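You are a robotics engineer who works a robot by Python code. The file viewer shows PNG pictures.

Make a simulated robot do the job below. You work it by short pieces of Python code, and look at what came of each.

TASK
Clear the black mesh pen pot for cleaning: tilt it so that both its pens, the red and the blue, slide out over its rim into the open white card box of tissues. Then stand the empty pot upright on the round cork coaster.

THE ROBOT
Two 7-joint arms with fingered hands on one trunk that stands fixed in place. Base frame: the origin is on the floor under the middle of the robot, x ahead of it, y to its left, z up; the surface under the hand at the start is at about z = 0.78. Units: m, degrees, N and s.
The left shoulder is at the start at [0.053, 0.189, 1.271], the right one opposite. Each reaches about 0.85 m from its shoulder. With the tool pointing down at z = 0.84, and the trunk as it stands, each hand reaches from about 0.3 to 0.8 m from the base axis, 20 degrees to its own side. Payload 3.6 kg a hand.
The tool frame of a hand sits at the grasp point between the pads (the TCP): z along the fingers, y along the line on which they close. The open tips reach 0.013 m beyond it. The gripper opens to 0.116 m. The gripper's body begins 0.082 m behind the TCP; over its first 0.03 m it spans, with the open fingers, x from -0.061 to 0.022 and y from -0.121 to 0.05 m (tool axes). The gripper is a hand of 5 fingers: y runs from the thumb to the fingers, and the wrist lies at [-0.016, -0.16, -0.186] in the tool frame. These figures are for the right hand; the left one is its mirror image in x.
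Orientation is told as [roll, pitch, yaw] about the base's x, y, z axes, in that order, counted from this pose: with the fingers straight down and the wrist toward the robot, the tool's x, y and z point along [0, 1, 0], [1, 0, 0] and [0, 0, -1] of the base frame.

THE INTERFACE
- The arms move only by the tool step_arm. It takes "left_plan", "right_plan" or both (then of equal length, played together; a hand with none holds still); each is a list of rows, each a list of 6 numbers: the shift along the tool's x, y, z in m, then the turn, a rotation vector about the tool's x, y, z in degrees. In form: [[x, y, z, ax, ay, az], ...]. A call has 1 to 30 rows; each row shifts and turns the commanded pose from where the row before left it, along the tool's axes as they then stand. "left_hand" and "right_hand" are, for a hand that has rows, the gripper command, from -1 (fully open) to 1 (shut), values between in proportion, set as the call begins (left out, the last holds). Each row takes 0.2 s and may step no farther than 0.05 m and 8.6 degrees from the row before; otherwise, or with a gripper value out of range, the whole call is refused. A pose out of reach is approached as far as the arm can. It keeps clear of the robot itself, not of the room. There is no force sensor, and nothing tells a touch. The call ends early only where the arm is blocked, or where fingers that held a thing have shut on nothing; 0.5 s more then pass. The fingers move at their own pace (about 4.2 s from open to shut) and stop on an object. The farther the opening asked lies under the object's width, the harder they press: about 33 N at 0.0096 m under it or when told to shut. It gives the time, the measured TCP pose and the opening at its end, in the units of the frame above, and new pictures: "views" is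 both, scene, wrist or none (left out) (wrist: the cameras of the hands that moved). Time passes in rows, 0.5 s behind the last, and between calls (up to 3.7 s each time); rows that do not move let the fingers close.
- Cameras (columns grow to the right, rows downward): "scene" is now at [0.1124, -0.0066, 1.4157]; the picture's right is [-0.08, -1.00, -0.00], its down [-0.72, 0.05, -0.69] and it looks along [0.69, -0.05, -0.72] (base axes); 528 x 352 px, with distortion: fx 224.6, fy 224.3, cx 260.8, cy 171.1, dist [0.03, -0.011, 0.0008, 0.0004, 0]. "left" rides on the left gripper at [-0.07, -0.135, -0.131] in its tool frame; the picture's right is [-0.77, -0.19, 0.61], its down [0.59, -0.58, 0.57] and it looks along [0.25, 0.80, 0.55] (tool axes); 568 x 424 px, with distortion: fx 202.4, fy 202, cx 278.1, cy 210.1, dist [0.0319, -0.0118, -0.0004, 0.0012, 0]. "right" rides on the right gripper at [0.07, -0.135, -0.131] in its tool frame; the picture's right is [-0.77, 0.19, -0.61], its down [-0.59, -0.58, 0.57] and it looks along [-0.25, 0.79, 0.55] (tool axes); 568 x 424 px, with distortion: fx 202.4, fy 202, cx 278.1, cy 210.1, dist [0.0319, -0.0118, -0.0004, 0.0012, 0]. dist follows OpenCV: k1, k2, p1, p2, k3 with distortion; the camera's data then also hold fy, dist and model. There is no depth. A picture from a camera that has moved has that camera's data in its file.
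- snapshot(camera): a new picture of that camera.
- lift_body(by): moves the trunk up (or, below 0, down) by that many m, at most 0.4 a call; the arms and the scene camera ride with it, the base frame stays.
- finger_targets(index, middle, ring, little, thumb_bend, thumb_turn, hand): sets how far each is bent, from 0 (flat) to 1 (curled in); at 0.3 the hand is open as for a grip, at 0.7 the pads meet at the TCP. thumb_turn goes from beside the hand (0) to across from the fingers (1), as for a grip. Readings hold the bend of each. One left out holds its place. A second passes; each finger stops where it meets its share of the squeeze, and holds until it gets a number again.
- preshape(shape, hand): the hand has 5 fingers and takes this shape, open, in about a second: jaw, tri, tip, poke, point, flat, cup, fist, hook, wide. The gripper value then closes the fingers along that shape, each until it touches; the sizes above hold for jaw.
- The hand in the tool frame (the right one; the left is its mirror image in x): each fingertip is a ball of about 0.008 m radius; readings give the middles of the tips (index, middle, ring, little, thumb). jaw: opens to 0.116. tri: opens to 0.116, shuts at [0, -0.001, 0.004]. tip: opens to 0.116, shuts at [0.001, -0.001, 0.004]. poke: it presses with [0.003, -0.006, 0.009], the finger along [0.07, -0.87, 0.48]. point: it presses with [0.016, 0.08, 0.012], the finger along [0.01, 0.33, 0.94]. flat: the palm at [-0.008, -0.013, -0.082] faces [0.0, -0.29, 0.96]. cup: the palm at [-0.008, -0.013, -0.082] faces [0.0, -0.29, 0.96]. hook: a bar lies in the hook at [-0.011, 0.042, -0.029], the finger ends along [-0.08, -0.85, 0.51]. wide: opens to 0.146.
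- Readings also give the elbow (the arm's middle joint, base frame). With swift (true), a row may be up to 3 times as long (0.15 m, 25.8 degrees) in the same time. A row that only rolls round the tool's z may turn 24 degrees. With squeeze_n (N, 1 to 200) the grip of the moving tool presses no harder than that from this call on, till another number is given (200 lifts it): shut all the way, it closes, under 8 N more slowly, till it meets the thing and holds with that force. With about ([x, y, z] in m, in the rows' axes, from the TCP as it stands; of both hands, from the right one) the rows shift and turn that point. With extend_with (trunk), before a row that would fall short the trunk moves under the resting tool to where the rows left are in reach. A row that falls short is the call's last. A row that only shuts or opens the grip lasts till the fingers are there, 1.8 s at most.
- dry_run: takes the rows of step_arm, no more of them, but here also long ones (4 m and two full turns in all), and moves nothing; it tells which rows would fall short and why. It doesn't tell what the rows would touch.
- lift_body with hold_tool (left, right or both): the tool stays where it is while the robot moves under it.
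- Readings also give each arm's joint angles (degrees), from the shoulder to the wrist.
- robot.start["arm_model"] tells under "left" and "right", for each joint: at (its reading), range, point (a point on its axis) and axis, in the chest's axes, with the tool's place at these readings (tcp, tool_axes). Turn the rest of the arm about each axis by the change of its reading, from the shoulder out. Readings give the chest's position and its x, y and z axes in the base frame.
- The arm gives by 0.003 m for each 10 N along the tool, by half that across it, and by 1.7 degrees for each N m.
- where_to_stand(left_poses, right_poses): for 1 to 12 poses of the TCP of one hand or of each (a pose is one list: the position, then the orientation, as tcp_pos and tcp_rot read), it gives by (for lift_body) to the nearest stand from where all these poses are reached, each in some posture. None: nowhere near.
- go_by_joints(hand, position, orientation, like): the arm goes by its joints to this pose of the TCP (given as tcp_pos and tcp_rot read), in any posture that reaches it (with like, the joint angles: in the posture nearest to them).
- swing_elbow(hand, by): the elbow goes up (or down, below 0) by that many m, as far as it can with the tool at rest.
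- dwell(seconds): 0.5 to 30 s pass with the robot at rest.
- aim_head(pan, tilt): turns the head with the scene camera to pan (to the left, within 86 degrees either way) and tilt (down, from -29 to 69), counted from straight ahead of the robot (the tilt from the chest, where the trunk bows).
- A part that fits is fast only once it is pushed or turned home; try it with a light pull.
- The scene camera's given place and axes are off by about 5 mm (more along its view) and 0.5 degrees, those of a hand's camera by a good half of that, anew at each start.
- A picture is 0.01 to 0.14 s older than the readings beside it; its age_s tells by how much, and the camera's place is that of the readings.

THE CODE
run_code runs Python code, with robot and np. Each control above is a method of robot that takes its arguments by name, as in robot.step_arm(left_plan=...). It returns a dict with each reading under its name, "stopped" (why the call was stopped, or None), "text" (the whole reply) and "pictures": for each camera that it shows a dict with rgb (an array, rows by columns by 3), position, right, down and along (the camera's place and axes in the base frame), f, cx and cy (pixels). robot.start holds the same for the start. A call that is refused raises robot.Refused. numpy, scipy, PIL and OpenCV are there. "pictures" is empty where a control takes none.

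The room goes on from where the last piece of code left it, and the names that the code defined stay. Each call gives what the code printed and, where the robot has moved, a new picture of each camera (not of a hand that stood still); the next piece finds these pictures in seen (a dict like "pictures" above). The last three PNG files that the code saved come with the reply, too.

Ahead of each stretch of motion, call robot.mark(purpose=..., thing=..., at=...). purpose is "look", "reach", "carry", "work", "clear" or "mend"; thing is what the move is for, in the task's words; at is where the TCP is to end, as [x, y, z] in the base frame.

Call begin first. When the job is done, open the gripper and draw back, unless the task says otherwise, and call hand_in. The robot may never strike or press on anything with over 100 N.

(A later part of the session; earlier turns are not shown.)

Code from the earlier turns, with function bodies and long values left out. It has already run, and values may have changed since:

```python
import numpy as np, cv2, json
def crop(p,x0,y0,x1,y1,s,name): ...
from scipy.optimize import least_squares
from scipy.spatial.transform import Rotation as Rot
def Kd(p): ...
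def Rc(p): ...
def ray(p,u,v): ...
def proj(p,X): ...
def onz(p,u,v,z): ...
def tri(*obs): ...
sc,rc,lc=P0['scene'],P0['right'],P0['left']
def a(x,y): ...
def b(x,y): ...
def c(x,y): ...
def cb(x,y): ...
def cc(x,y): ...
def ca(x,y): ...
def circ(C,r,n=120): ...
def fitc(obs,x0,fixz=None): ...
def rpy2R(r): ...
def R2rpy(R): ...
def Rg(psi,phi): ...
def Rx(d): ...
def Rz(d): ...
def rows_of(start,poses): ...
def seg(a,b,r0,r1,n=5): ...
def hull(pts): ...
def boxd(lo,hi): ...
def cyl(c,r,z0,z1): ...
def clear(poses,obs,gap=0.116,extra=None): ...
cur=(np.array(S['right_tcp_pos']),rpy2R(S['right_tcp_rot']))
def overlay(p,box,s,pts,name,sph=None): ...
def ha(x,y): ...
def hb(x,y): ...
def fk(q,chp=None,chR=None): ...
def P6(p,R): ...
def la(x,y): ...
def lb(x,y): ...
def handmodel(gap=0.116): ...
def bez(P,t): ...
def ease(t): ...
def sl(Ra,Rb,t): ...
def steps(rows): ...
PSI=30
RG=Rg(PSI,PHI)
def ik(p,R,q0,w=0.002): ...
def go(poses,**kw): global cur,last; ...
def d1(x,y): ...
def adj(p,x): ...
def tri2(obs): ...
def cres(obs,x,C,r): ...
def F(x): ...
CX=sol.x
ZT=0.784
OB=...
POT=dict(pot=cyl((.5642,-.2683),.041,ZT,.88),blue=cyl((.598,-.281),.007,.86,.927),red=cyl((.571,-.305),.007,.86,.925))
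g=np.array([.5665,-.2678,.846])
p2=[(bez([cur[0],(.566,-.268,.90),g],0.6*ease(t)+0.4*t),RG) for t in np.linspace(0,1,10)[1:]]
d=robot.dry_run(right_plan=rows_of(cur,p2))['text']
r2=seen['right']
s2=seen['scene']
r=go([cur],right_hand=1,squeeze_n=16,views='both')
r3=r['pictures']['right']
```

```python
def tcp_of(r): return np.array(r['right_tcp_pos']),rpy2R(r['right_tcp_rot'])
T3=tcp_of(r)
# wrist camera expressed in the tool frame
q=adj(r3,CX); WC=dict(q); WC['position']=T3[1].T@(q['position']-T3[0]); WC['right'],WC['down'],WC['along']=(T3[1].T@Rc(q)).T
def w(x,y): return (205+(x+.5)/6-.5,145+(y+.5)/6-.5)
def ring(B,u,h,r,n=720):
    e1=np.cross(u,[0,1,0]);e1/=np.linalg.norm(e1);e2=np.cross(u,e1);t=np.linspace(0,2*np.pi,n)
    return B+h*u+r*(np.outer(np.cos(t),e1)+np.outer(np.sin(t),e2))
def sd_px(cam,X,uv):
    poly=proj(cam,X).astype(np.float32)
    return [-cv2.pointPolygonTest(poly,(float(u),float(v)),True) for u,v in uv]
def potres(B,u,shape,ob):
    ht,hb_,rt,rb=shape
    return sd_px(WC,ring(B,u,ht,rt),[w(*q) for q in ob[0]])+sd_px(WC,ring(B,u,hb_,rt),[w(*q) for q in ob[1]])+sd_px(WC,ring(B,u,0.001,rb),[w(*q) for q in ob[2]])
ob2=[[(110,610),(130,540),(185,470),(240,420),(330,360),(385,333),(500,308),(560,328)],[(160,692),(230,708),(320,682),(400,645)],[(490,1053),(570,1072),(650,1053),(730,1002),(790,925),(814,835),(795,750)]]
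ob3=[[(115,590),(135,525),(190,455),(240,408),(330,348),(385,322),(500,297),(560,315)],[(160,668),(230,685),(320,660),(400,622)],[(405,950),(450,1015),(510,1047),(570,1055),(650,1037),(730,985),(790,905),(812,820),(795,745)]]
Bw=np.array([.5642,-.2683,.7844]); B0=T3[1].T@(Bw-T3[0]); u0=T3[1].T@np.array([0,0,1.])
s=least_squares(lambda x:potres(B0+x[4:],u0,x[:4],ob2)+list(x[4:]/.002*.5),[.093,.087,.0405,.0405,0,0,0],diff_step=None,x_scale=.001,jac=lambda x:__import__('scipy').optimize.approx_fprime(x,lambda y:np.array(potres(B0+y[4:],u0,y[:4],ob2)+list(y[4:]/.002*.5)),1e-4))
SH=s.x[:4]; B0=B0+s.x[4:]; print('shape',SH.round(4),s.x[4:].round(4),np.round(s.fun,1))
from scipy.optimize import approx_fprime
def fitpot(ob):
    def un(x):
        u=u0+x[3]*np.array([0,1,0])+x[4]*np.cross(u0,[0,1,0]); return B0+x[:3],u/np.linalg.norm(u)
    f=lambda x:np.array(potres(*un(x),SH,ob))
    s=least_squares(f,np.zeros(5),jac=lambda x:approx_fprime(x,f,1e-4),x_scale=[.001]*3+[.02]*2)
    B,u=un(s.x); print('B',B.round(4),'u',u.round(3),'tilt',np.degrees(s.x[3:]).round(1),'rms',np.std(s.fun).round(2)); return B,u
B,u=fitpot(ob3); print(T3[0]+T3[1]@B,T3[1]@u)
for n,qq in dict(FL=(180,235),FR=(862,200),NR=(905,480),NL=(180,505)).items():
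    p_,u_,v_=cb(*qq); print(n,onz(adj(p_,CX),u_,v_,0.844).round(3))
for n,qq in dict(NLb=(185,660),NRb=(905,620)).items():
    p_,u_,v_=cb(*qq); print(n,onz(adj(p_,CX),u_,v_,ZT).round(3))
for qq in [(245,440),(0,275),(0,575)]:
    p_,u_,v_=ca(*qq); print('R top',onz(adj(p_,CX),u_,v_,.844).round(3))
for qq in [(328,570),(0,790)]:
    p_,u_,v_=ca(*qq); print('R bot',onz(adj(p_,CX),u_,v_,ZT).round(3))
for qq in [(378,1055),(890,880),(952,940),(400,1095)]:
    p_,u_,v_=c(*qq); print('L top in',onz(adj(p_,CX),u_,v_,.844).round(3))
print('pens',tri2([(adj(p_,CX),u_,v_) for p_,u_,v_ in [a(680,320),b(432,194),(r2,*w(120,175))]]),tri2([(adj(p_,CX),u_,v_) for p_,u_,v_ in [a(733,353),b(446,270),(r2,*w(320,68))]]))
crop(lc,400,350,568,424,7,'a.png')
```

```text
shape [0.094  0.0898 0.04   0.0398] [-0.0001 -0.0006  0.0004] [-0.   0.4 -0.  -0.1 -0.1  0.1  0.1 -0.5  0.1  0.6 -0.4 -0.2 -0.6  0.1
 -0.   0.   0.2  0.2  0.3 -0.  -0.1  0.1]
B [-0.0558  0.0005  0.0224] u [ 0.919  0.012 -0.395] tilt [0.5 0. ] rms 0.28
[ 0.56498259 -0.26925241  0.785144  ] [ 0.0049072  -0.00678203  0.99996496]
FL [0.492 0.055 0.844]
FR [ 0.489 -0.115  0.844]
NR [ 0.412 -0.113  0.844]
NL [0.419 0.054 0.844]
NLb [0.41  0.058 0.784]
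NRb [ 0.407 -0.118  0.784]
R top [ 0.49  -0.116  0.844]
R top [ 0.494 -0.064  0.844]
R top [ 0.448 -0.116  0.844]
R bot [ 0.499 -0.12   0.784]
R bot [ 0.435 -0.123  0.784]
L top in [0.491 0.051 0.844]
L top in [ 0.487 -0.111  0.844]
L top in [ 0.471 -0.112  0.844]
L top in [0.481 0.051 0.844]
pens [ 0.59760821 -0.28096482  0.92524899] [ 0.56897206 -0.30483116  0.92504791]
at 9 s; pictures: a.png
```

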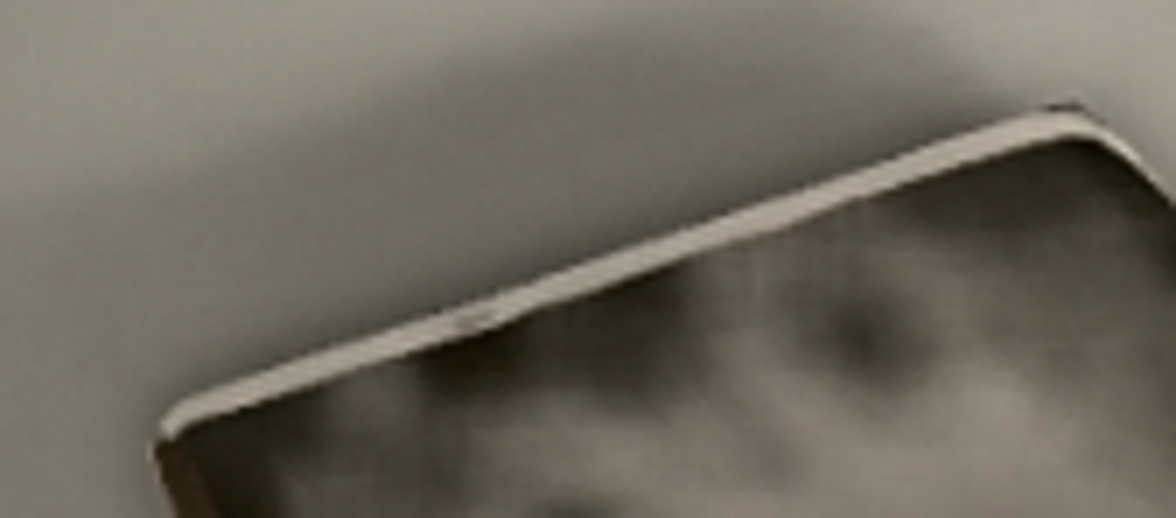

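```python
HP,RP=0.094,0.0405
def align(a,b):
    v=np.cross(a,b); n=np.linalg.norm(v); return np.eye(3) if n<1e-9 else Rot.from_rotvec(v/n*np.arctan2(n,a@b)).as_matrix()
def Rp(th,psi): return Rx(-th)@Rz(psi-PSI)@align(RG@u,np.array([0,0,1.]))@RG
def byC(C,th,psi):
    R=Rp(th,psi); return (np.array(C)-R@(B+u*HP/2),R)
def lip2C(L,th):
    t=np.radians(th); return np.array(L)-HP/2*np.array([0,np.sin(t),np.cos(t)])-RP*np.array([0,np.cos(t),-np.sin(t)])
def byL(L,th,psi): return byC(lip2C(L,th),th,psi)
def potpts(): 
    X=np.vstack([ring(B,u,h,RP,36) for h in np.linspace(0,HP,12)]); return {'POT':np.c_[X,np.zeros(len(X))]}
C0=cur[0]+cur[1]@(B+u*HP/2)
PS=62
L1=np.array([.452,-.05,.866]); TH1=82
C1=lip2C(L1,TH1)
N=26; p3=[]
for i in range(1,N+1):
    t=i/N; s_=0.6*ease(t)+0.4*t
    k=np.clip((t-.2)/.8,0,1); k=0.6*ease(k)+0.4*k
    p3.append(byC(bez([C0,C0+[0,0,.12],(.455,-.2,.935),C1],s_),TH1*k,PSI+(PS-PSI)*k))
print(steps(rows_of(cur,p3))); print(clear(p3[2:],OB,.084,potpts()))
p4=[byL((.452,-.045,.858),th,PS) for th in (95,110,125,140)]
print(clear(p4,OB,.084,potpts()),clear(p4,OB,.084))
print(robot.dry_run(right_plan=rows_of(cur,p3+p4))['text'])
q=np.array(last['right_joint angles'])
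for i,(p,R) in enumerate(p3+p4):
    q=ik(p,R,q)
    if i%5==0 or i>24: print(q.round(0),p.round(3),fk(q)[2][[3,5]].round(3).tolist(),(p+R@[.07,-.135,-.131]).round(3))
```

```text
(np.float64(0.0137), np.float64(5.5), 26)
{'table': (0.025, 'POT', 0), 'wall': (0.152, 'fing', 0), 'metro': (0.018, 'fing', 0), 'spray': (0.078, 'fing', 0), 'box': (0.012, 'POT', 23), 'mug': (0.158, 'POT', 23)}
{'table': (0.024, 'cam', 3), 'wall': (0.246, 'fing', 0), 'metro': (0.236, 'POT', 0), 'spray': (0.301, 'POT', 0), 'box': (0.013, 'POT', 0), 'mug': (0.131, 'fing', 3)} {'table': (0.024, 'cam', 3), 'wall': (0.246, 'fing', 0), 'metro': (0.271, 'fing', 0), 'spray': (0.321, 'fing', 0), 'box': (0.02, 'thumb', 0), 'mug': (0.131, 'fing', 3)}
every row is in reach
right fingertips at the last pose, as now bent (base frame): [[0.497, -0.021, 0.914], [0.494, -0.025, 0.932], [0.487, -0.027, 0.948], [0.477, -0.02, 0.967], [0.407, -0.059, 0.893]]
[  0.  11.  -7.  91. -54. -30. 141.] [ 0.566 -0.268  0.852] [[0.048, -0.248, 0.953], [0.332, -0.217, 0.909]] [ 0.418 -0.196  0.967]
[ -1.  15. -10. 102. -45. -38. 132.] [ 0.558 -0.261  0.897] [[0.039, -0.267, 0.957], [0.323, -0.212, 0.952]] [ 0.408 -0.188  1.009]
[ -5.  20. -17. 112. -49. -42. 120.] [ 0.527 -0.233  0.93 ] [[0.016, -0.292, 0.965], [0.288, -0.195, 0.978]] [ 0.371 -0.147  1.022]
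[ -7.  25. -28. 120. -54. -49. 100.] [ 0.486 -0.183  0.934] [[0.002, -0.312, 0.973], [0.247, -0.158, 0.988]] [ 0.323 -0.086  1.   ]
[ -4.  23. -40. 121. -58. -60.  74.] [ 0.458 -0.127  0.916] [[0.017, -0.297, 0.966], [0.226, -0.098, 0.992]] [ 0.293 -0.022  0.962]
[  0.  17. -47. 117. -61. -68.  58.] [ 0.452 -0.089  0.9  ] [[0.039, -0.263, 0.956], [0.226, -0.044, 0.988]] [0.288 0.022 0.933]
[  3.  14. -51. 111. -68. -72.  50.] [ 0.452 -0.075  0.899] [[0.053, -0.242, 0.952], [0.226, -0.012, 0.976]] [0.288 0.04  0.907]
[  6.  10. -54. 105. -74. -76.  40.] [ 0.452 -0.064  0.906] [[0.067, -0.224, 0.951], [0.226, 0.018, 0.963]] [0.288 0.05  0.884]
[  8.   8. -58.  98. -80. -79.  31.] [ 0.452 -0.051  0.909] [[0.081, -0.208, 0.951], [0.226, 0.043, 0.943]] [0.288 0.053 0.858]
[ 11.   5. -61.  90. -85. -82.  23.] [ 0.452 -0.037  0.909] [[0.093, -0.193, 0.953], [0.226, 0.062, 0.918]] [0.288 0.05  0.833]
at 9 s; pictures: scene
```

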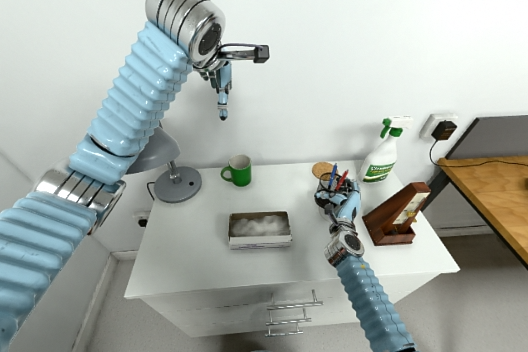

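```python
PS=72
N=27; p3=[]
for i in range(1,N+1):
    t=i/N; s_=0.6*ease(t)+0.4*t
    k=np.clip((t-.2)/.8,0,1); k=0.6*ease(k)+0.4*k
    p3.append(byC(bez([C0,C0+[0,0,.12],(.455,-.2,.938),C1],s_),TH1*k,PSI+(PS-PSI)*k))
p4=[byL((.452,-.045,.858),th,PS) for th in (100,120,140)]
print(steps(rows_of(cur,p3)),clear(p3[2:]+p4,OB,.084,potpts()))
d=robot.dry_run(right_plan=rows_of(cur,p3+p4))['text']; print(d)
def show(r,box=(205,145,365,340),s=6,name='a.png'):
    q=dict(WC); q['rgb']=r['pictures']['right']['rgb']
    overlay(q,box,s,[(ring(B,u,SH[0],SH[2],60),(255,0,0)),(ring(B,u,.001,SH[3],60),(0,255,0))],name)
if 'every row' in d:
    robot.mark(purpose='carry',thing='black mesh pen pot',at=[float(x) for x in p3[-1][0]])
    r=go(p3[:6],views='both'); show(r)
```

```text
(np.float64(0.0132), np.float64(5.54), 27) {'table': (0.024, 'POT', 0), 'wall': (0.151, 'fing', 0), 'metro': (0.018, 'fing', 0), 'spray': (0.078, 'fing', 0), 'box': (0.012, 'POT', 24), 'mug': (0.125, 'fing', 27)}
every row is in reach
right fingertips at the last pose, as now bent (base frame): [[0.498, -0.027, 0.909], [0.497, -0.031, 0.926], [0.492, -0.032, 0.944], [0.485, -0.023, 0.963], [0.402, -0.053, 0.898]]
time: 10.3
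left_tcp_pos: [0.5972, 0.0407, 1.1614]
left_tcp_rot: [0.0, 0.0, 0.0]
left_finger_gap: 0.116
left_shape: jaw
left_bend: [0.3, 0.3, 0.3, 0.3, 0.3, 0.98]
left_fingertips: [[-0.0093, 0.0661, 0.004], [0.0098, 0.0658, 0.0046], [0.0283, 0.0665, -0.0003], [0.0435, 0.0653, -0.0203], [0.0005, -0.0668, 0.0038]]
left_joint angles: [63.3, 23.2, -23.8, 104.5, 20.8, -107.1, 43.4]
left_elbow: [0.338, 0.2455, 1.1523]
right_tcp_pos: [0.5584, -0.2599, 0.8951]
right_tcp_rot: [66.0, -1.3, -59.4]
right_finger_gap: 0.0842
right_shape: jaw
right_bend: [0.42, 0.42, 0.44, 0.46, 0.4, 0.99]
right_fingertips: [[0.0082, 0.0478, 0.0047], [-0.0099, 0.0485, 0.0039], [-0.0279, 0.0476, -0.0004], [-0.0441, 0.0461, -0.0163], [0.0001, -0.052, 0.0049]]
right_joint angles: [-1.5, 14.8, -10.4, 102.0, -44.6, -37.9, 132.2]
right_elbow: [0.0422, -0.2674, 0.9555]
right joints allow a turn about the tool's z of: [180.0, -10.0]
trunk travel left (down, up): [-0.455, 0.308]
chest position: [0.014, 0.0007, 1.2616]
chest axes: [[0.9988, 0.0, -0.049], [0.0, 1.0, 0.0003], [0.049, -0.0003, 0.9988]]
head pan, tilt: [-4.3, 46.4]
stopped None err [-0.      0.002   0.0004] [0.11 0.33 0.06]
at 10 s; pictures: scene, right, a.png
```

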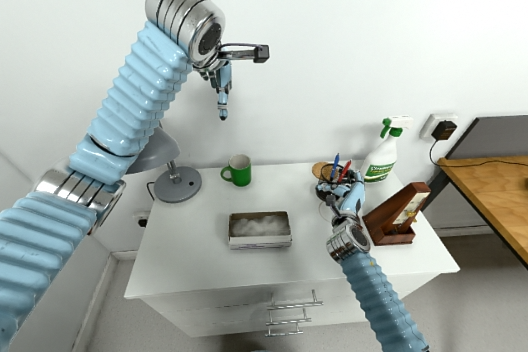

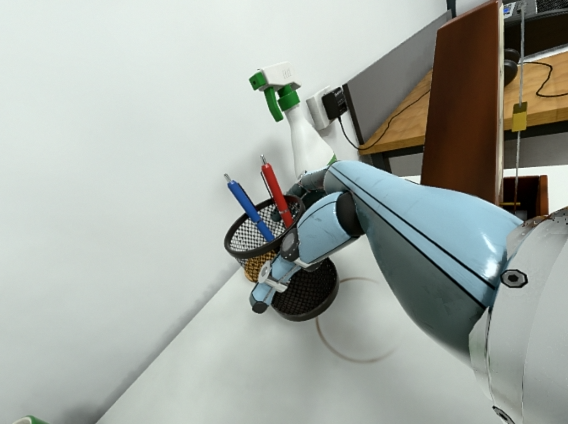

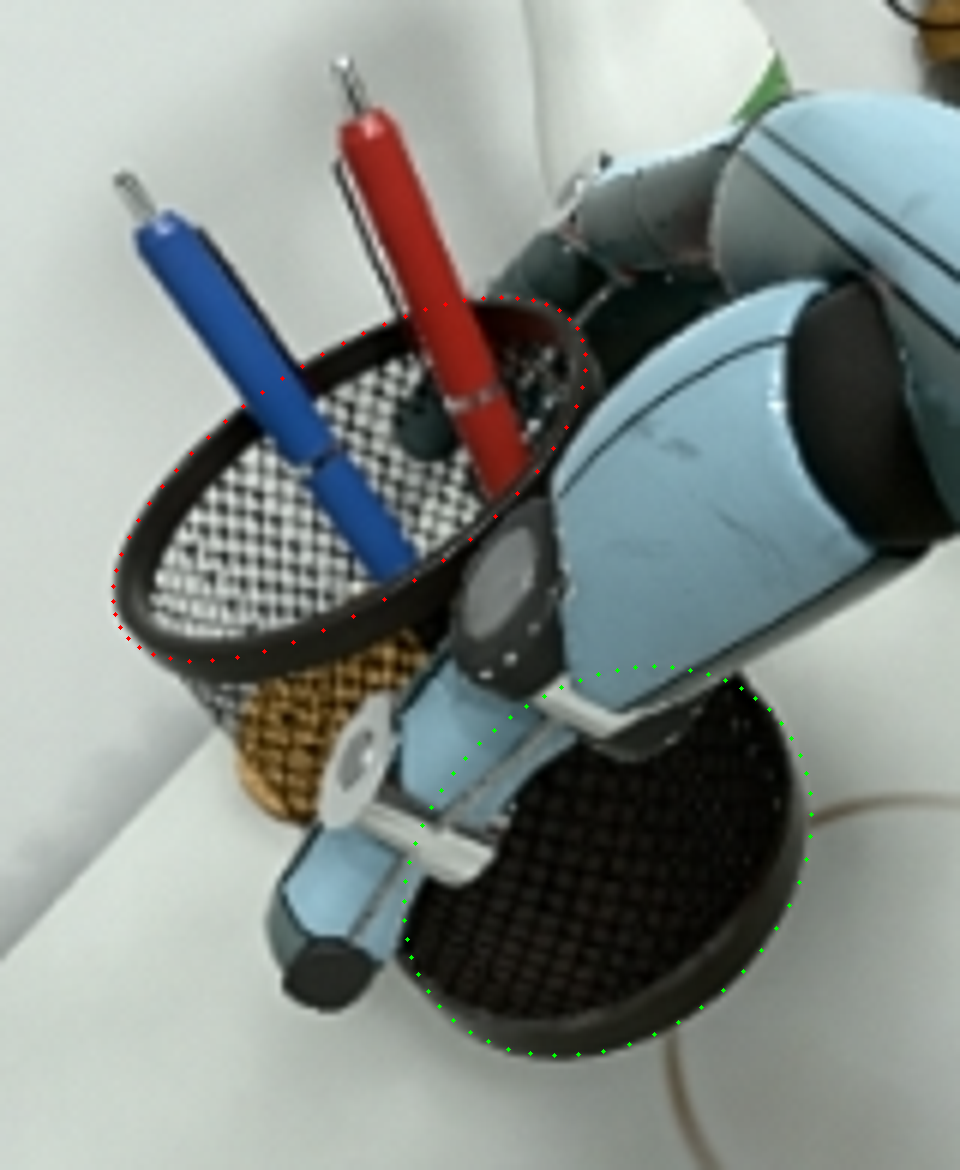

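```python
r=go(p3[6:],views='both'); show(r,(150,145,365,360),5)
crop(r['pictures']['scene'],200,150,340,280,8,'b.png')
l=robot.snapshot(camera='left')['pictures']['left']; crop(l,400,290,568,424,6,'c.png')
```

```text
time: 14.9
left_tcp_pos: [0.5972, 0.0408, 1.1613]
left_tcp_rot: [0.0, 0.0, 0.0]
left_finger_gap: 0.116
left_shape: jaw
left_bend: [0.3, 0.3, 0.3, 0.3, 0.3, 0.98]
left_fingertips: [[-0.0093, 0.0661, 0.004], [0.0098, 0.0658, 0.0046], [0.0283, 0.0665, -0.0003], [0.0435, 0.0653, -0.0203], [0.0005, -0.0668, 0.0038]]
left_joint angles: [63.2, 23.2, -23.8, 104.5, 20.8, -107.0, 43.5]
left_elbow: [0.338, 0.2455, 1.1523]
right_tcp_pos: [0.4513, -0.0881, 0.9001]
right_tcp_rot: [-15.2, -17.9, -1.8]
right_finger_gap: 0.0884
right_shape: jaw
right_bend: [0.42, 0.42, 0.44, 0.46, 0.39, 0.99]
right_fingertips: [[0.0082, 0.0478, 0.0047], [-0.0095, 0.0472, 0.005], [-0.0279, 0.0464, -0.0001], [-0.0441, 0.0461, -0.0163], [0.0001, -0.052, 0.0049]]
right_joint angles: [8.6, 21.9, -49.4, 121.7, -43.5, -80.7, 51.2]
right_elbow: [0.09, -0.2853, 0.9674]
right joints allow a turn about the tool's z of: [40.0, -270.0]
trunk travel left (down, up): [-0.455, 0.308]
chest position: [0.014, 0.0007, 1.262]
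chest axes: [[0.9988, 0.0, -0.0488], [0.0, 1.0, 0.0002], [0.0488, -0.0002, 0.9988]]
head pan, tilt: [-4.3, 46.4]
stopped None err [0.     0.0008 0.0004] [-0.13  0.02  0.04]
at 15 s; pictures: scene, right, a.png, b.png, c.png
```

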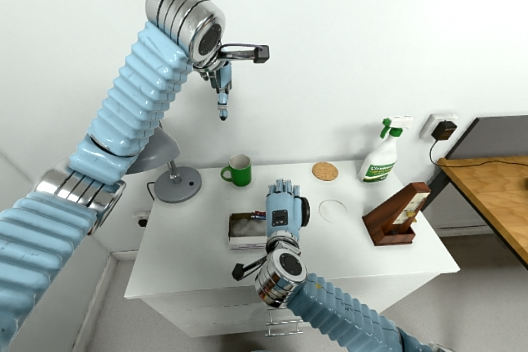

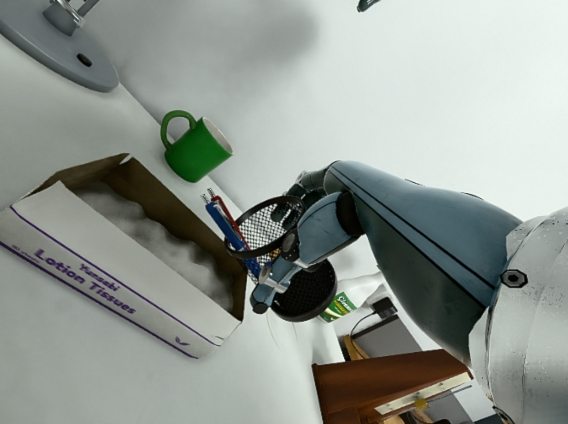

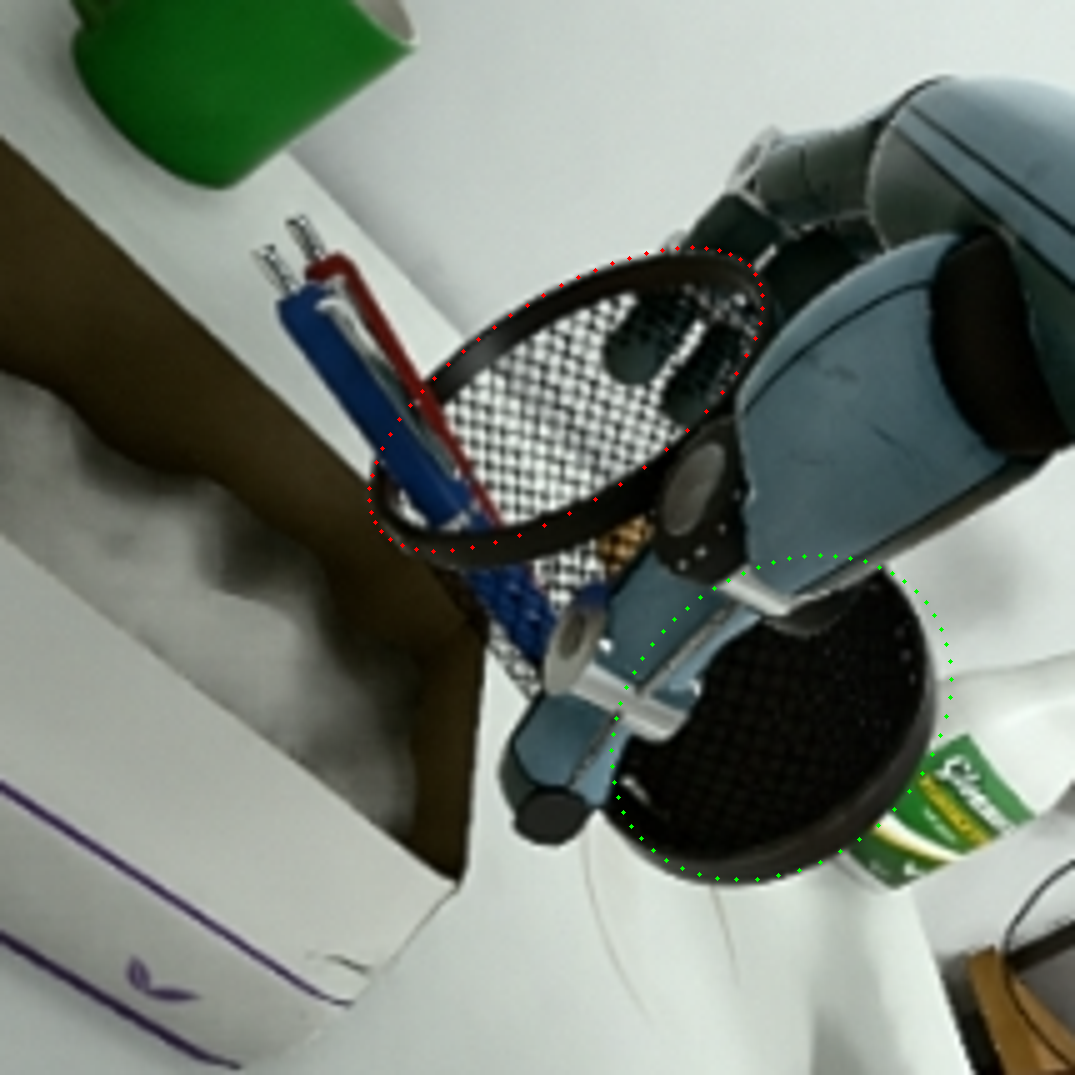

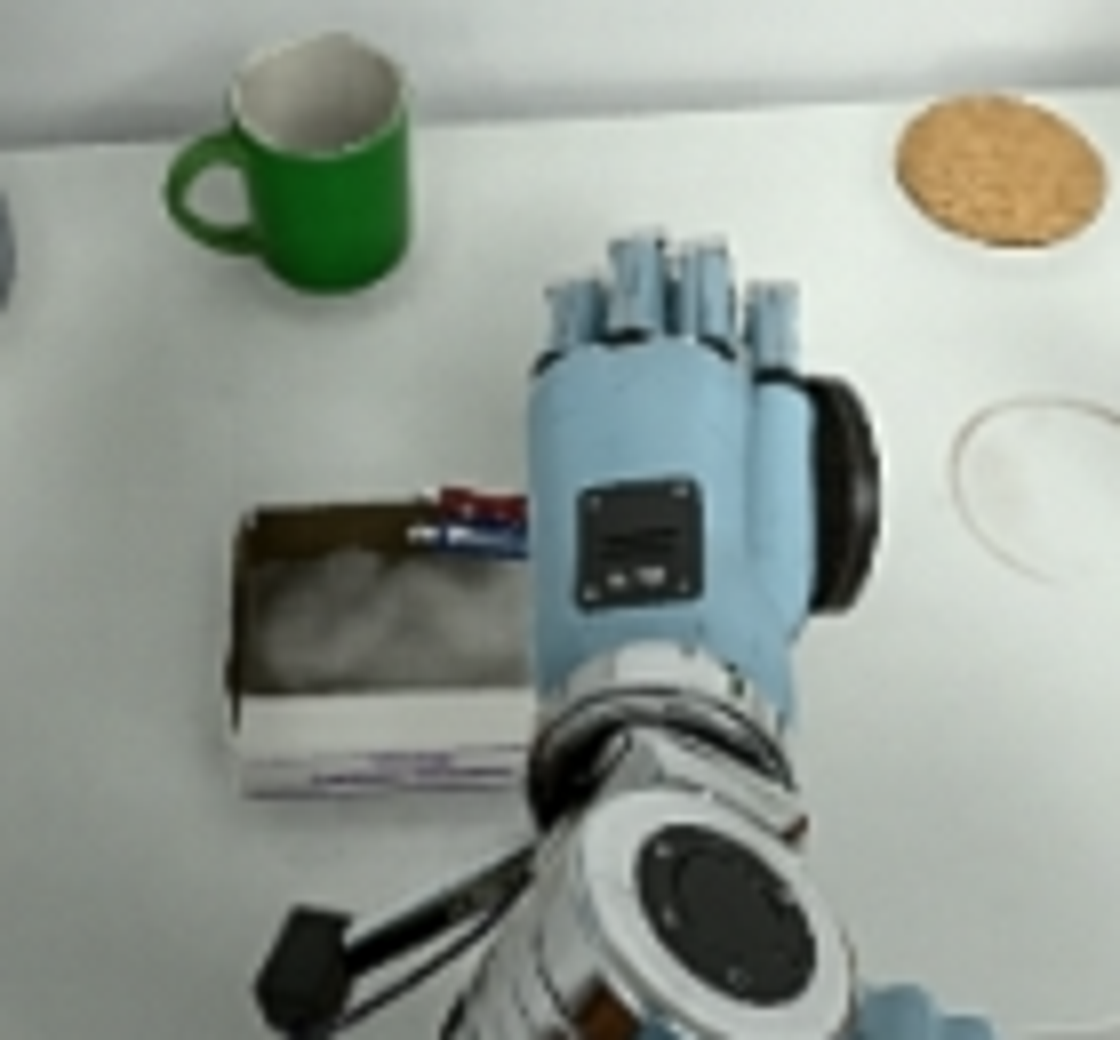

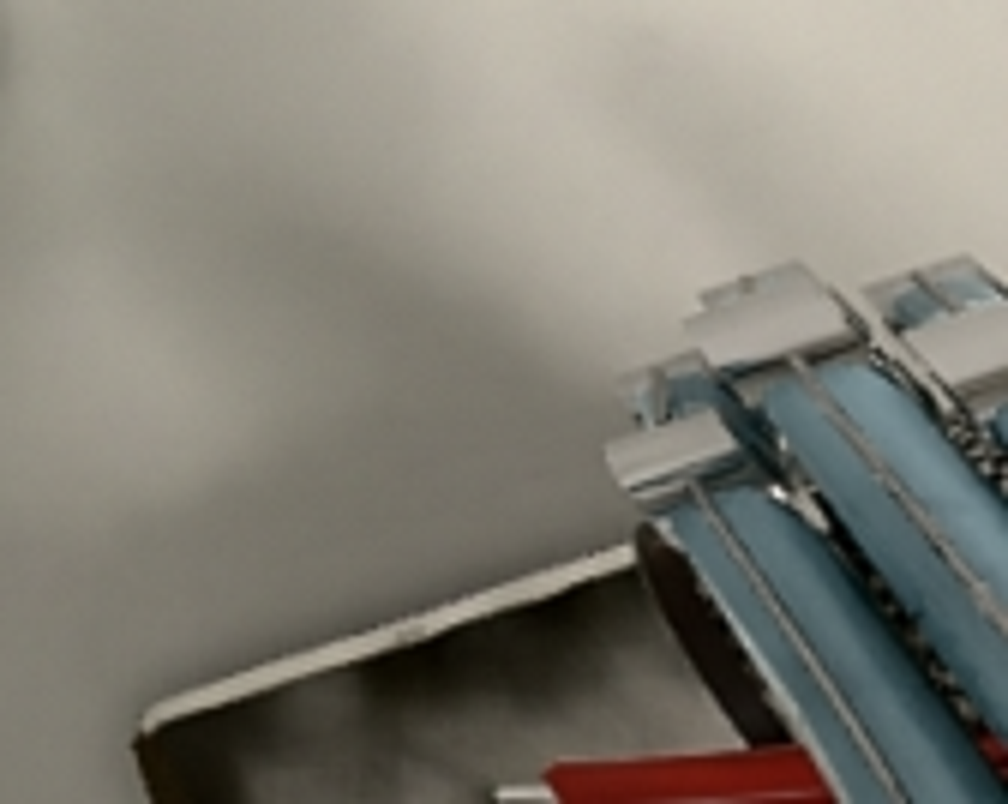

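```python
r4=r['pictures']['right']; r4['id']=1; s4=r['pictures']['scene']; s4['id']=0; l['id']=2
def t3(*obs): return tri(*[(adj(p,CX),u_,v_) for p,u_,v_ in obs])
def cv_(x,y): return ((150+(x+.5)/5-205)*6-.5,((y+.5)/5)*6-.5)
ob4=[[cv_(*q) for q in [(370,505),(425,380),(480,330),(560,283),(640,252),(700,248),(750,265)]],[cv_(*q) for q in [(405,552),(465,568),(545,552),(610,520)]],[cv_(*q) for q in [(610,820),(660,867),(730,885),(810,870),(870,828),(920,765),(936,700),(925,630),(890,572)]]]
B4,u4=fitpot(ob4); T4=tcp_of(r); print('axis',T4[1]@u4,'rim c',T4[0]+T4[1]@(B4+u4*HP))
def e5(x,y): return (r4,150+(x+.5)/5-.5,145+(y+.5)/5-.5)
def s8(x,y): return (s4,200+(x+.5)/8-.5,150+(y+.5)/8-.5)
print('blue end',t3(e5(262,250),s8(408,533)),'red end',t3(e5(295,218),s8(415,500),(l,400+497/6,290+797/6)))
print('FR',t3(e5(488,630),cb(865,200),c(895,865),ca(245,440)),'NR',t3(e5(460,882),cb(905,480)))
crop(r4,0,130,270,370,4,'a.png')
```

```text
B [-0.0541 -0.0006  0.0242] u [ 0.903  0.014 -0.429] tilt [ 0.6 -2.1] rms 0.6
axis [-0.01039588  0.98485621  0.1730612 ] rim c [ 0.45070684 -0.05412012  0.90747539]
blue end (array([ 0.4566, -0.0067,  0.8809]), [0.0001, 0.0001]) red end (array([ 0.4667, -0.0089,  0.885 ]), [0.0018, 0.001, 0.0009])
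FR (array([ 0.4899, -0.1163,  0.8389]), [0.0045, 0.002, 0.0003, 0.0032]) NR (array([ 0.4165, -0.114 ,  0.8374]), [0.0006, 0.0006])
at 15 s; pictures: a.png
```

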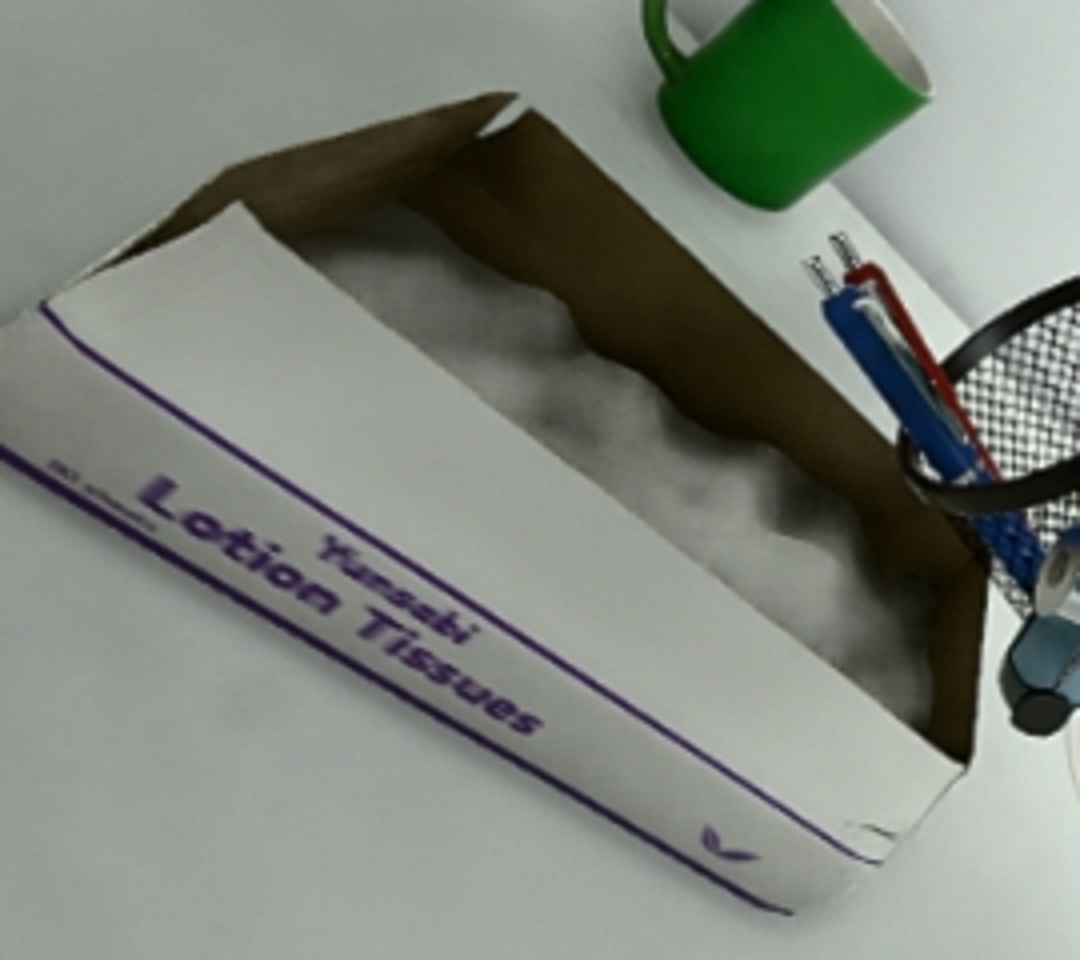

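```python
def e4(x,y): return (r4,(x+.5)/4-.5,130+(y+.5)/4-.5)
print('FL',t3(e4(530,107),cb(200,222),c(378,1040)),'NL',t3(e4(240,201),cb(180,505)),'left wall far',t3(e4(518,94),cb(175,245)))
def onplane(ob,ax,val):
    p,u_,v_=ob; o,rr=ray(adj(p,CX),u_,v_); return (o+rr*(val-o[ax])/rr[ax]).round(3)
print('left wall top',[onplane(e4(*q),1,.056) for q in [(490,93),(360,133),(235,165)]])
print('far wall top',[onplane(e4(*q),0,.492) for q in [(530,107),(700,262),(890,440),(985,562)]])
print('tissue at far wall',[onplane(e4(*q),0,.495) for q in [(410,205),(470,260),(600,360),(710,425),(880,560),(930,600)]])
print('tissue bumps',t3(e4(555,295),cb(350,285)),t3(e4(640,375),cb(455,305)),t3(e4(545,415),cb(435,405)),t3(e4(800,505),c(780,990)))
```

```text
FL (array([0.4952, 0.051 , 0.841 ]), [0.0024, 0.0018, 0.002]) NL (array([0.4214, 0.0551, 0.8396]), [0.0008, 0.0008]) left wall far (array([0.4895, 0.0561, 0.8437]), [0.0004, 0.0004])
left wall top [array([0.474, 0.056, 0.849]), array([0.437, 0.056, 0.85 ]), array([0.411, 0.056, 0.853])]
far wall top [array([0.492, 0.053, 0.842]), array([0.492, 0.004, 0.842]), array([ 0.492, -0.066,  0.841]), array([ 0.492, -0.12 ,  0.832])]
tissue at far wall [array([0.495, 0.055, 0.799]), array([0.495, 0.038, 0.797]), array([0.495, 0.   , 0.798]), array([ 0.495, -0.032,  0.804]), array([ 0.495, -0.1  ,  0.805]), array([ 0.495, -0.123,  0.806])]
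tissue bumps (array([0.5029, 0.0175, 0.7987]), [0.0022, 0.0022]) (array([ 0.4915, -0.0103,  0.8045]), [0.0017, 0.0017]) (array([ 0.4671, -0.0024,  0.7978]), [0.003, 0.003]) (array([ 0.4766, -0.0646,  0.8159]), [0.004, 0.004])
at 15 s; pictures: none, as the robot has not moved
```

```python
B3,u3=B,u
B,u=B4,u4
ax=cur[1]@u; th0=np.degrees(np.arctan2(ax[1],ax[2])); rc_=cur[0]+cur[1]@(B+u*HP)
L0=rc_+RP*np.array([0,np.cos(np.radians(th0)),-np.sin(np.radians(th0))]); print(th0,L0)
L2=np.array([.449,-.047,.855]); TH2=120
N=16; p4=[]
for i in range(1,N+1):
    t=i/N; k=ease(min(1,t/.4))
    p4.append(byL(L0*(1-k)+L2*k,th0+(TH2-th0)*t,PS))
print(steps(rows_of(cur,p4)),clear(p4,OB,.084,potpts()))
d=robot.dry_run(right_plan=rows_of(cur,p4))['text']; print(d)
def look(r):
    global l
    show(r,(0,120,365,380),3)
    crop(r['pictures']['scene'],200,170,320,280,8,'b.png')
    l=robot.snapshot(camera='left')['pictures']['left']; l['id']=2; crop(l,400,290,568,424,5,'c.png')
if 'every row' in d:
    robot.mark(purpose='work',thing='black mesh pen pot: tilt its pens into the box of tissues',at=[float(x) for x in p4[-1][0]])
    r=go(p4,views='both'); look(r)
```

```text
79.90368839053714 [ 0.45072    -0.04785425  0.86726406]
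(np.float64(0.0023), np.float64(2.57), 16) {'table': (0.07, 'POT', 0), 'wall': (0.241, 'fing', 0), 'metro': (0.232, 'POT', 3), 'spray': (0.291, 'POT', 0), 'box': (0.01, 'POT', 5), 'mug': (0.134, 'fing', 15)}
every row is in reach
right fingertips at the last pose, as now bent (base frame): [[0.497, -0.048, 0.909], [0.495, -0.058, 0.924], [0.489, -0.065, 0.94], [0.483, -0.062, 0.962], [0.401, -0.069, 0.89]]
time: 18.5
left_tcp_pos: [0.5972, 0.0411, 1.1613]
left_tcp_rot: [0.0, 0.0, 0.0]
left_finger_gap: 0.116
left_shape: jaw
left_bend: [0.3, 0.3, 0.3, 0.3, 0.3, 0.98]
left_fingertips: [[-0.0093, 0.0661, 0.004], [0.0098, 0.0658, 0.0046], [0.0283, 0.0665, -0.0003], [0.0435, 0.0653, -0.0203], [0.0005, -0.0668, 0.0038]]
left_joint angles: [63.2, 23.2, -23.8, 104.5, 20.8, -107.0, 43.4]
left_elbow: [0.338, 0.2455, 1.1523]
right_tcp_pos: [0.4503, -0.0565, 0.9056]
right_tcp_rot: [-57.0, -14.9, 10.1]
right_finger_gap: 0.0884
right_shape: jaw
right_bend: [0.42, 0.42, 0.44, 0.46, 0.39, 0.99]
right_fingertips: [[0.0082, 0.0478, 0.0047], [-0.0095, 0.0472, 0.005], [-0.0279, 0.0464, -0.0001], [-0.0441, 0.0461, -0.0163], [0.0001, -0.052, 0.0049]]
right_joint angles: [19.3, 10.3, -63.9, 101.0, -62.5, -97.1, 28.0]
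right_elbow: [0.1414, -0.2173, 0.9631]
right joints allow a turn about the tool's z of: [40.0, -120.0]
trunk travel left (down, up): [-0.455, 0.308]
chest position: [0.014, 0.001, 1.2617]
chest axes: [[0.9988, 0.0, -0.0489], [0.0, 1.0, 0.0], [0.0489, 0.0, 0.9988]]
head pan, tilt: [-4.3, 46.4]
stopped None err [ 0.0011  0.001  -0.0007] [-0.17  0.17  0.14]
at 18 s; pictures: scene, right, a.png, b.png, c.png
```

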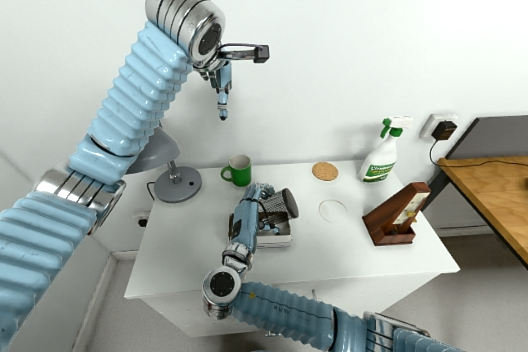

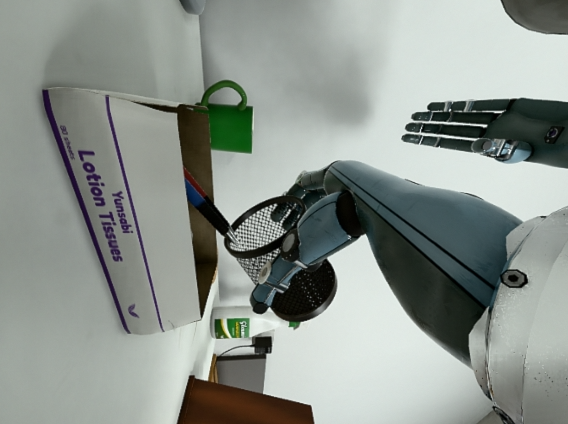

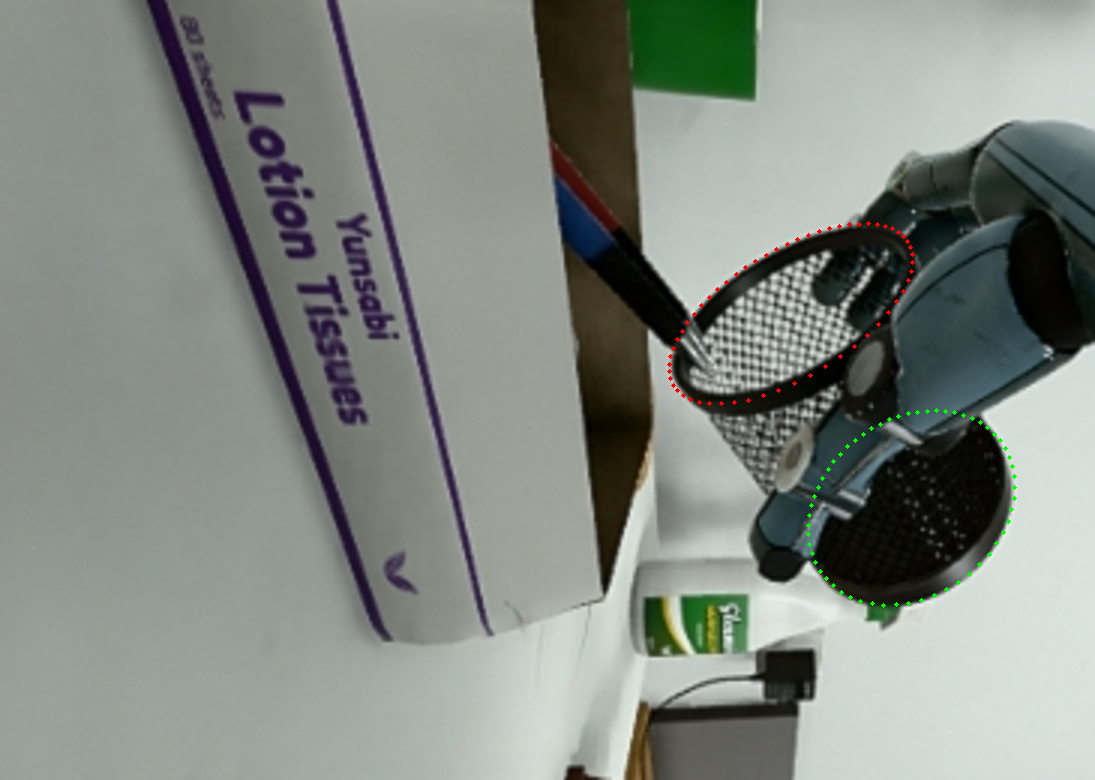

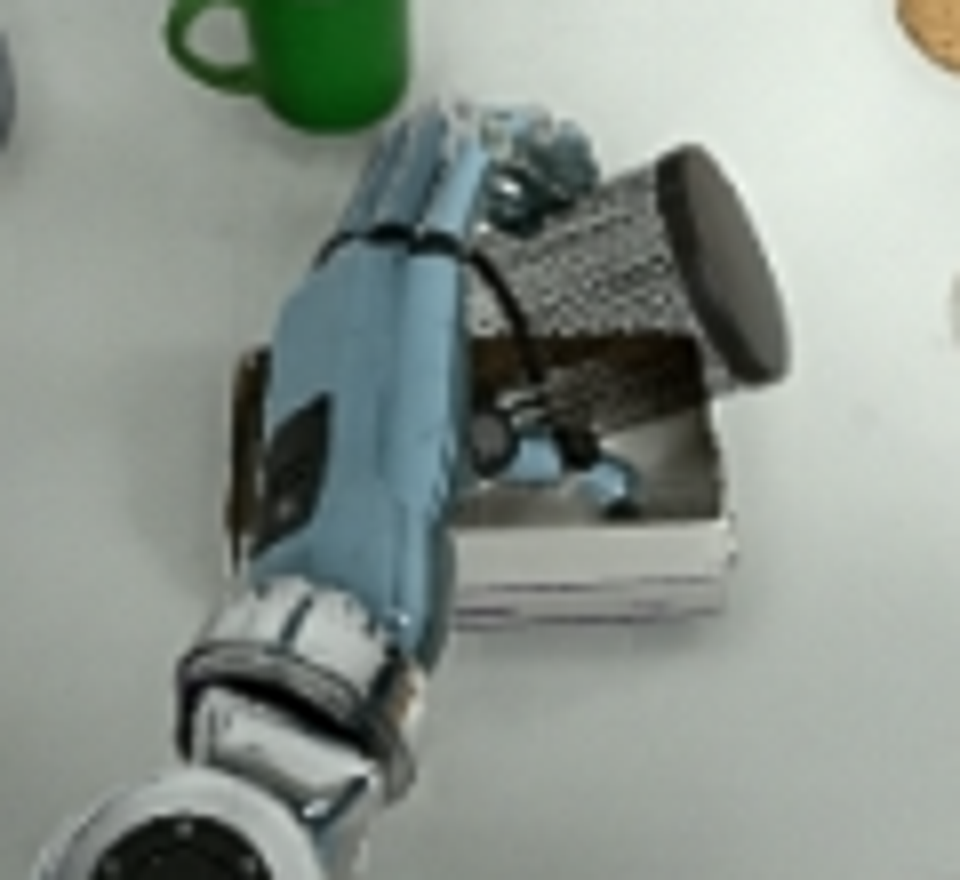

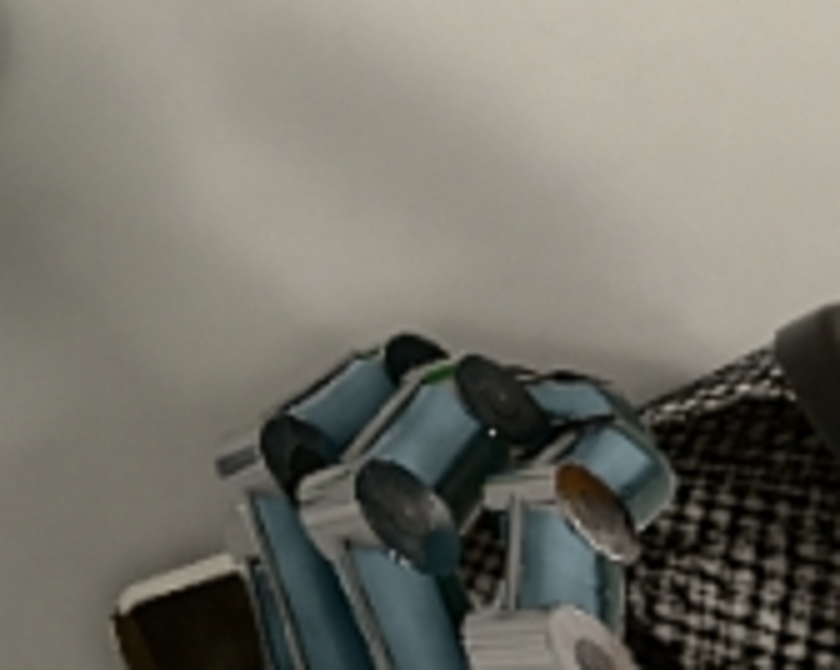

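```python
L3=np.array([.449,-.097,.853])
N=8; p5=[byL(L2+(L3-L2)*(0.5*ease(i/N)+0.5*i/N),TH2,PS) for i in range(1,N+1)]
print(steps(rows_of(cur,p5)),clear(p5,OB,.084,potpts()))
d=robot.dry_run(right_plan=rows_of(cur,p5))['text']; print(d)
if 'every row' in d:
    robot.mark(purpose='work',thing='black mesh pen pot: let the pens slide off its rim into the box',at=[float(x) for x in p5[-1][0]])
    r=go(p5,views='both'); look(r)
```

```text
(np.float64(0.0077), np.float64(0.0), 8) {'table': (0.069, 'POT', 5), 'wall': (0.243, 'fing', 7), 'metro': (0.202, 'POT', 7), 'spray': (0.274, 'POT', 7), 'box': (0.008, 'POT', 5), 'mug': (0.135, 'fing', 0)}
every row is in reach
right fingertips at the last pose, as now bent (base frame): [[0.497, -0.098, 0.907], [0.495, -0.108, 0.922], [0.489, -0.115, 0.938], [0.483, -0.112, 0.96], [0.401, -0.119, 0.888]]
time: 20.5
left_tcp_pos: [0.5972, 0.0411, 1.1612]
left_tcp_rot: [0.0, 0.0, 0.0]
left_finger_gap: 0.116
left_shape: jaw
left_bend: [0.3, 0.3, 0.3, 0.3, 0.3, 0.98]
left_fingertips: [[-0.0093, 0.0661, 0.004], [0.0098, 0.0658, 0.0046], [0.0283, 0.0665, -0.0003], [0.0435, 0.0653, -0.0203], [0.0005, -0.0668, 0.0038]]
left_joint angles: [63.2, 23.2, -23.8, 104.5, 20.8, -107.0, 43.5]
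left_elbow: [0.338, 0.2455, 1.1523]
right_tcp_pos: [0.4479, -0.1068, 0.9043]
right_tcp_rot: [-56.9, -14.8, 10.1]
right_finger_gap: 0.0884
right_shape: jaw
right_bend: [0.42, 0.42, 0.44, 0.46, 0.39, 0.99]
right_fingertips: [[0.0082, 0.0478, 0.0047], [-0.0095, 0.0472, 0.005], [-0.0279, 0.0464, -0.0001], [-0.0441, 0.0461, -0.0163], [0.0001, -0.052, 0.0049]]
right_joint angles: [16.9, 18.4, -62.3, 107.4, -60.4, -95.0, 29.2]
right_elbow: [0.1321, -0.2608, 0.968]
right joints allow a turn about the tool's z of: [50.0, -170.0]
trunk travel left (down, up): [-0.455, 0.308]
chest position: [0.014, 0.0011, 1.2618]
chest axes: [[0.9988, 0.0, -0.0489], [0.0, 1.0, -0.0001], [0.0489, 0.0001, 0.9988]]
head pan, tilt: [-4.3, 46.4]
stopped None err [-0.0013  0.0007  0.    ] [-0.09  0.28  0.17]
at 20 s; pictures: scene, right, a.png, b.png, c.png
```

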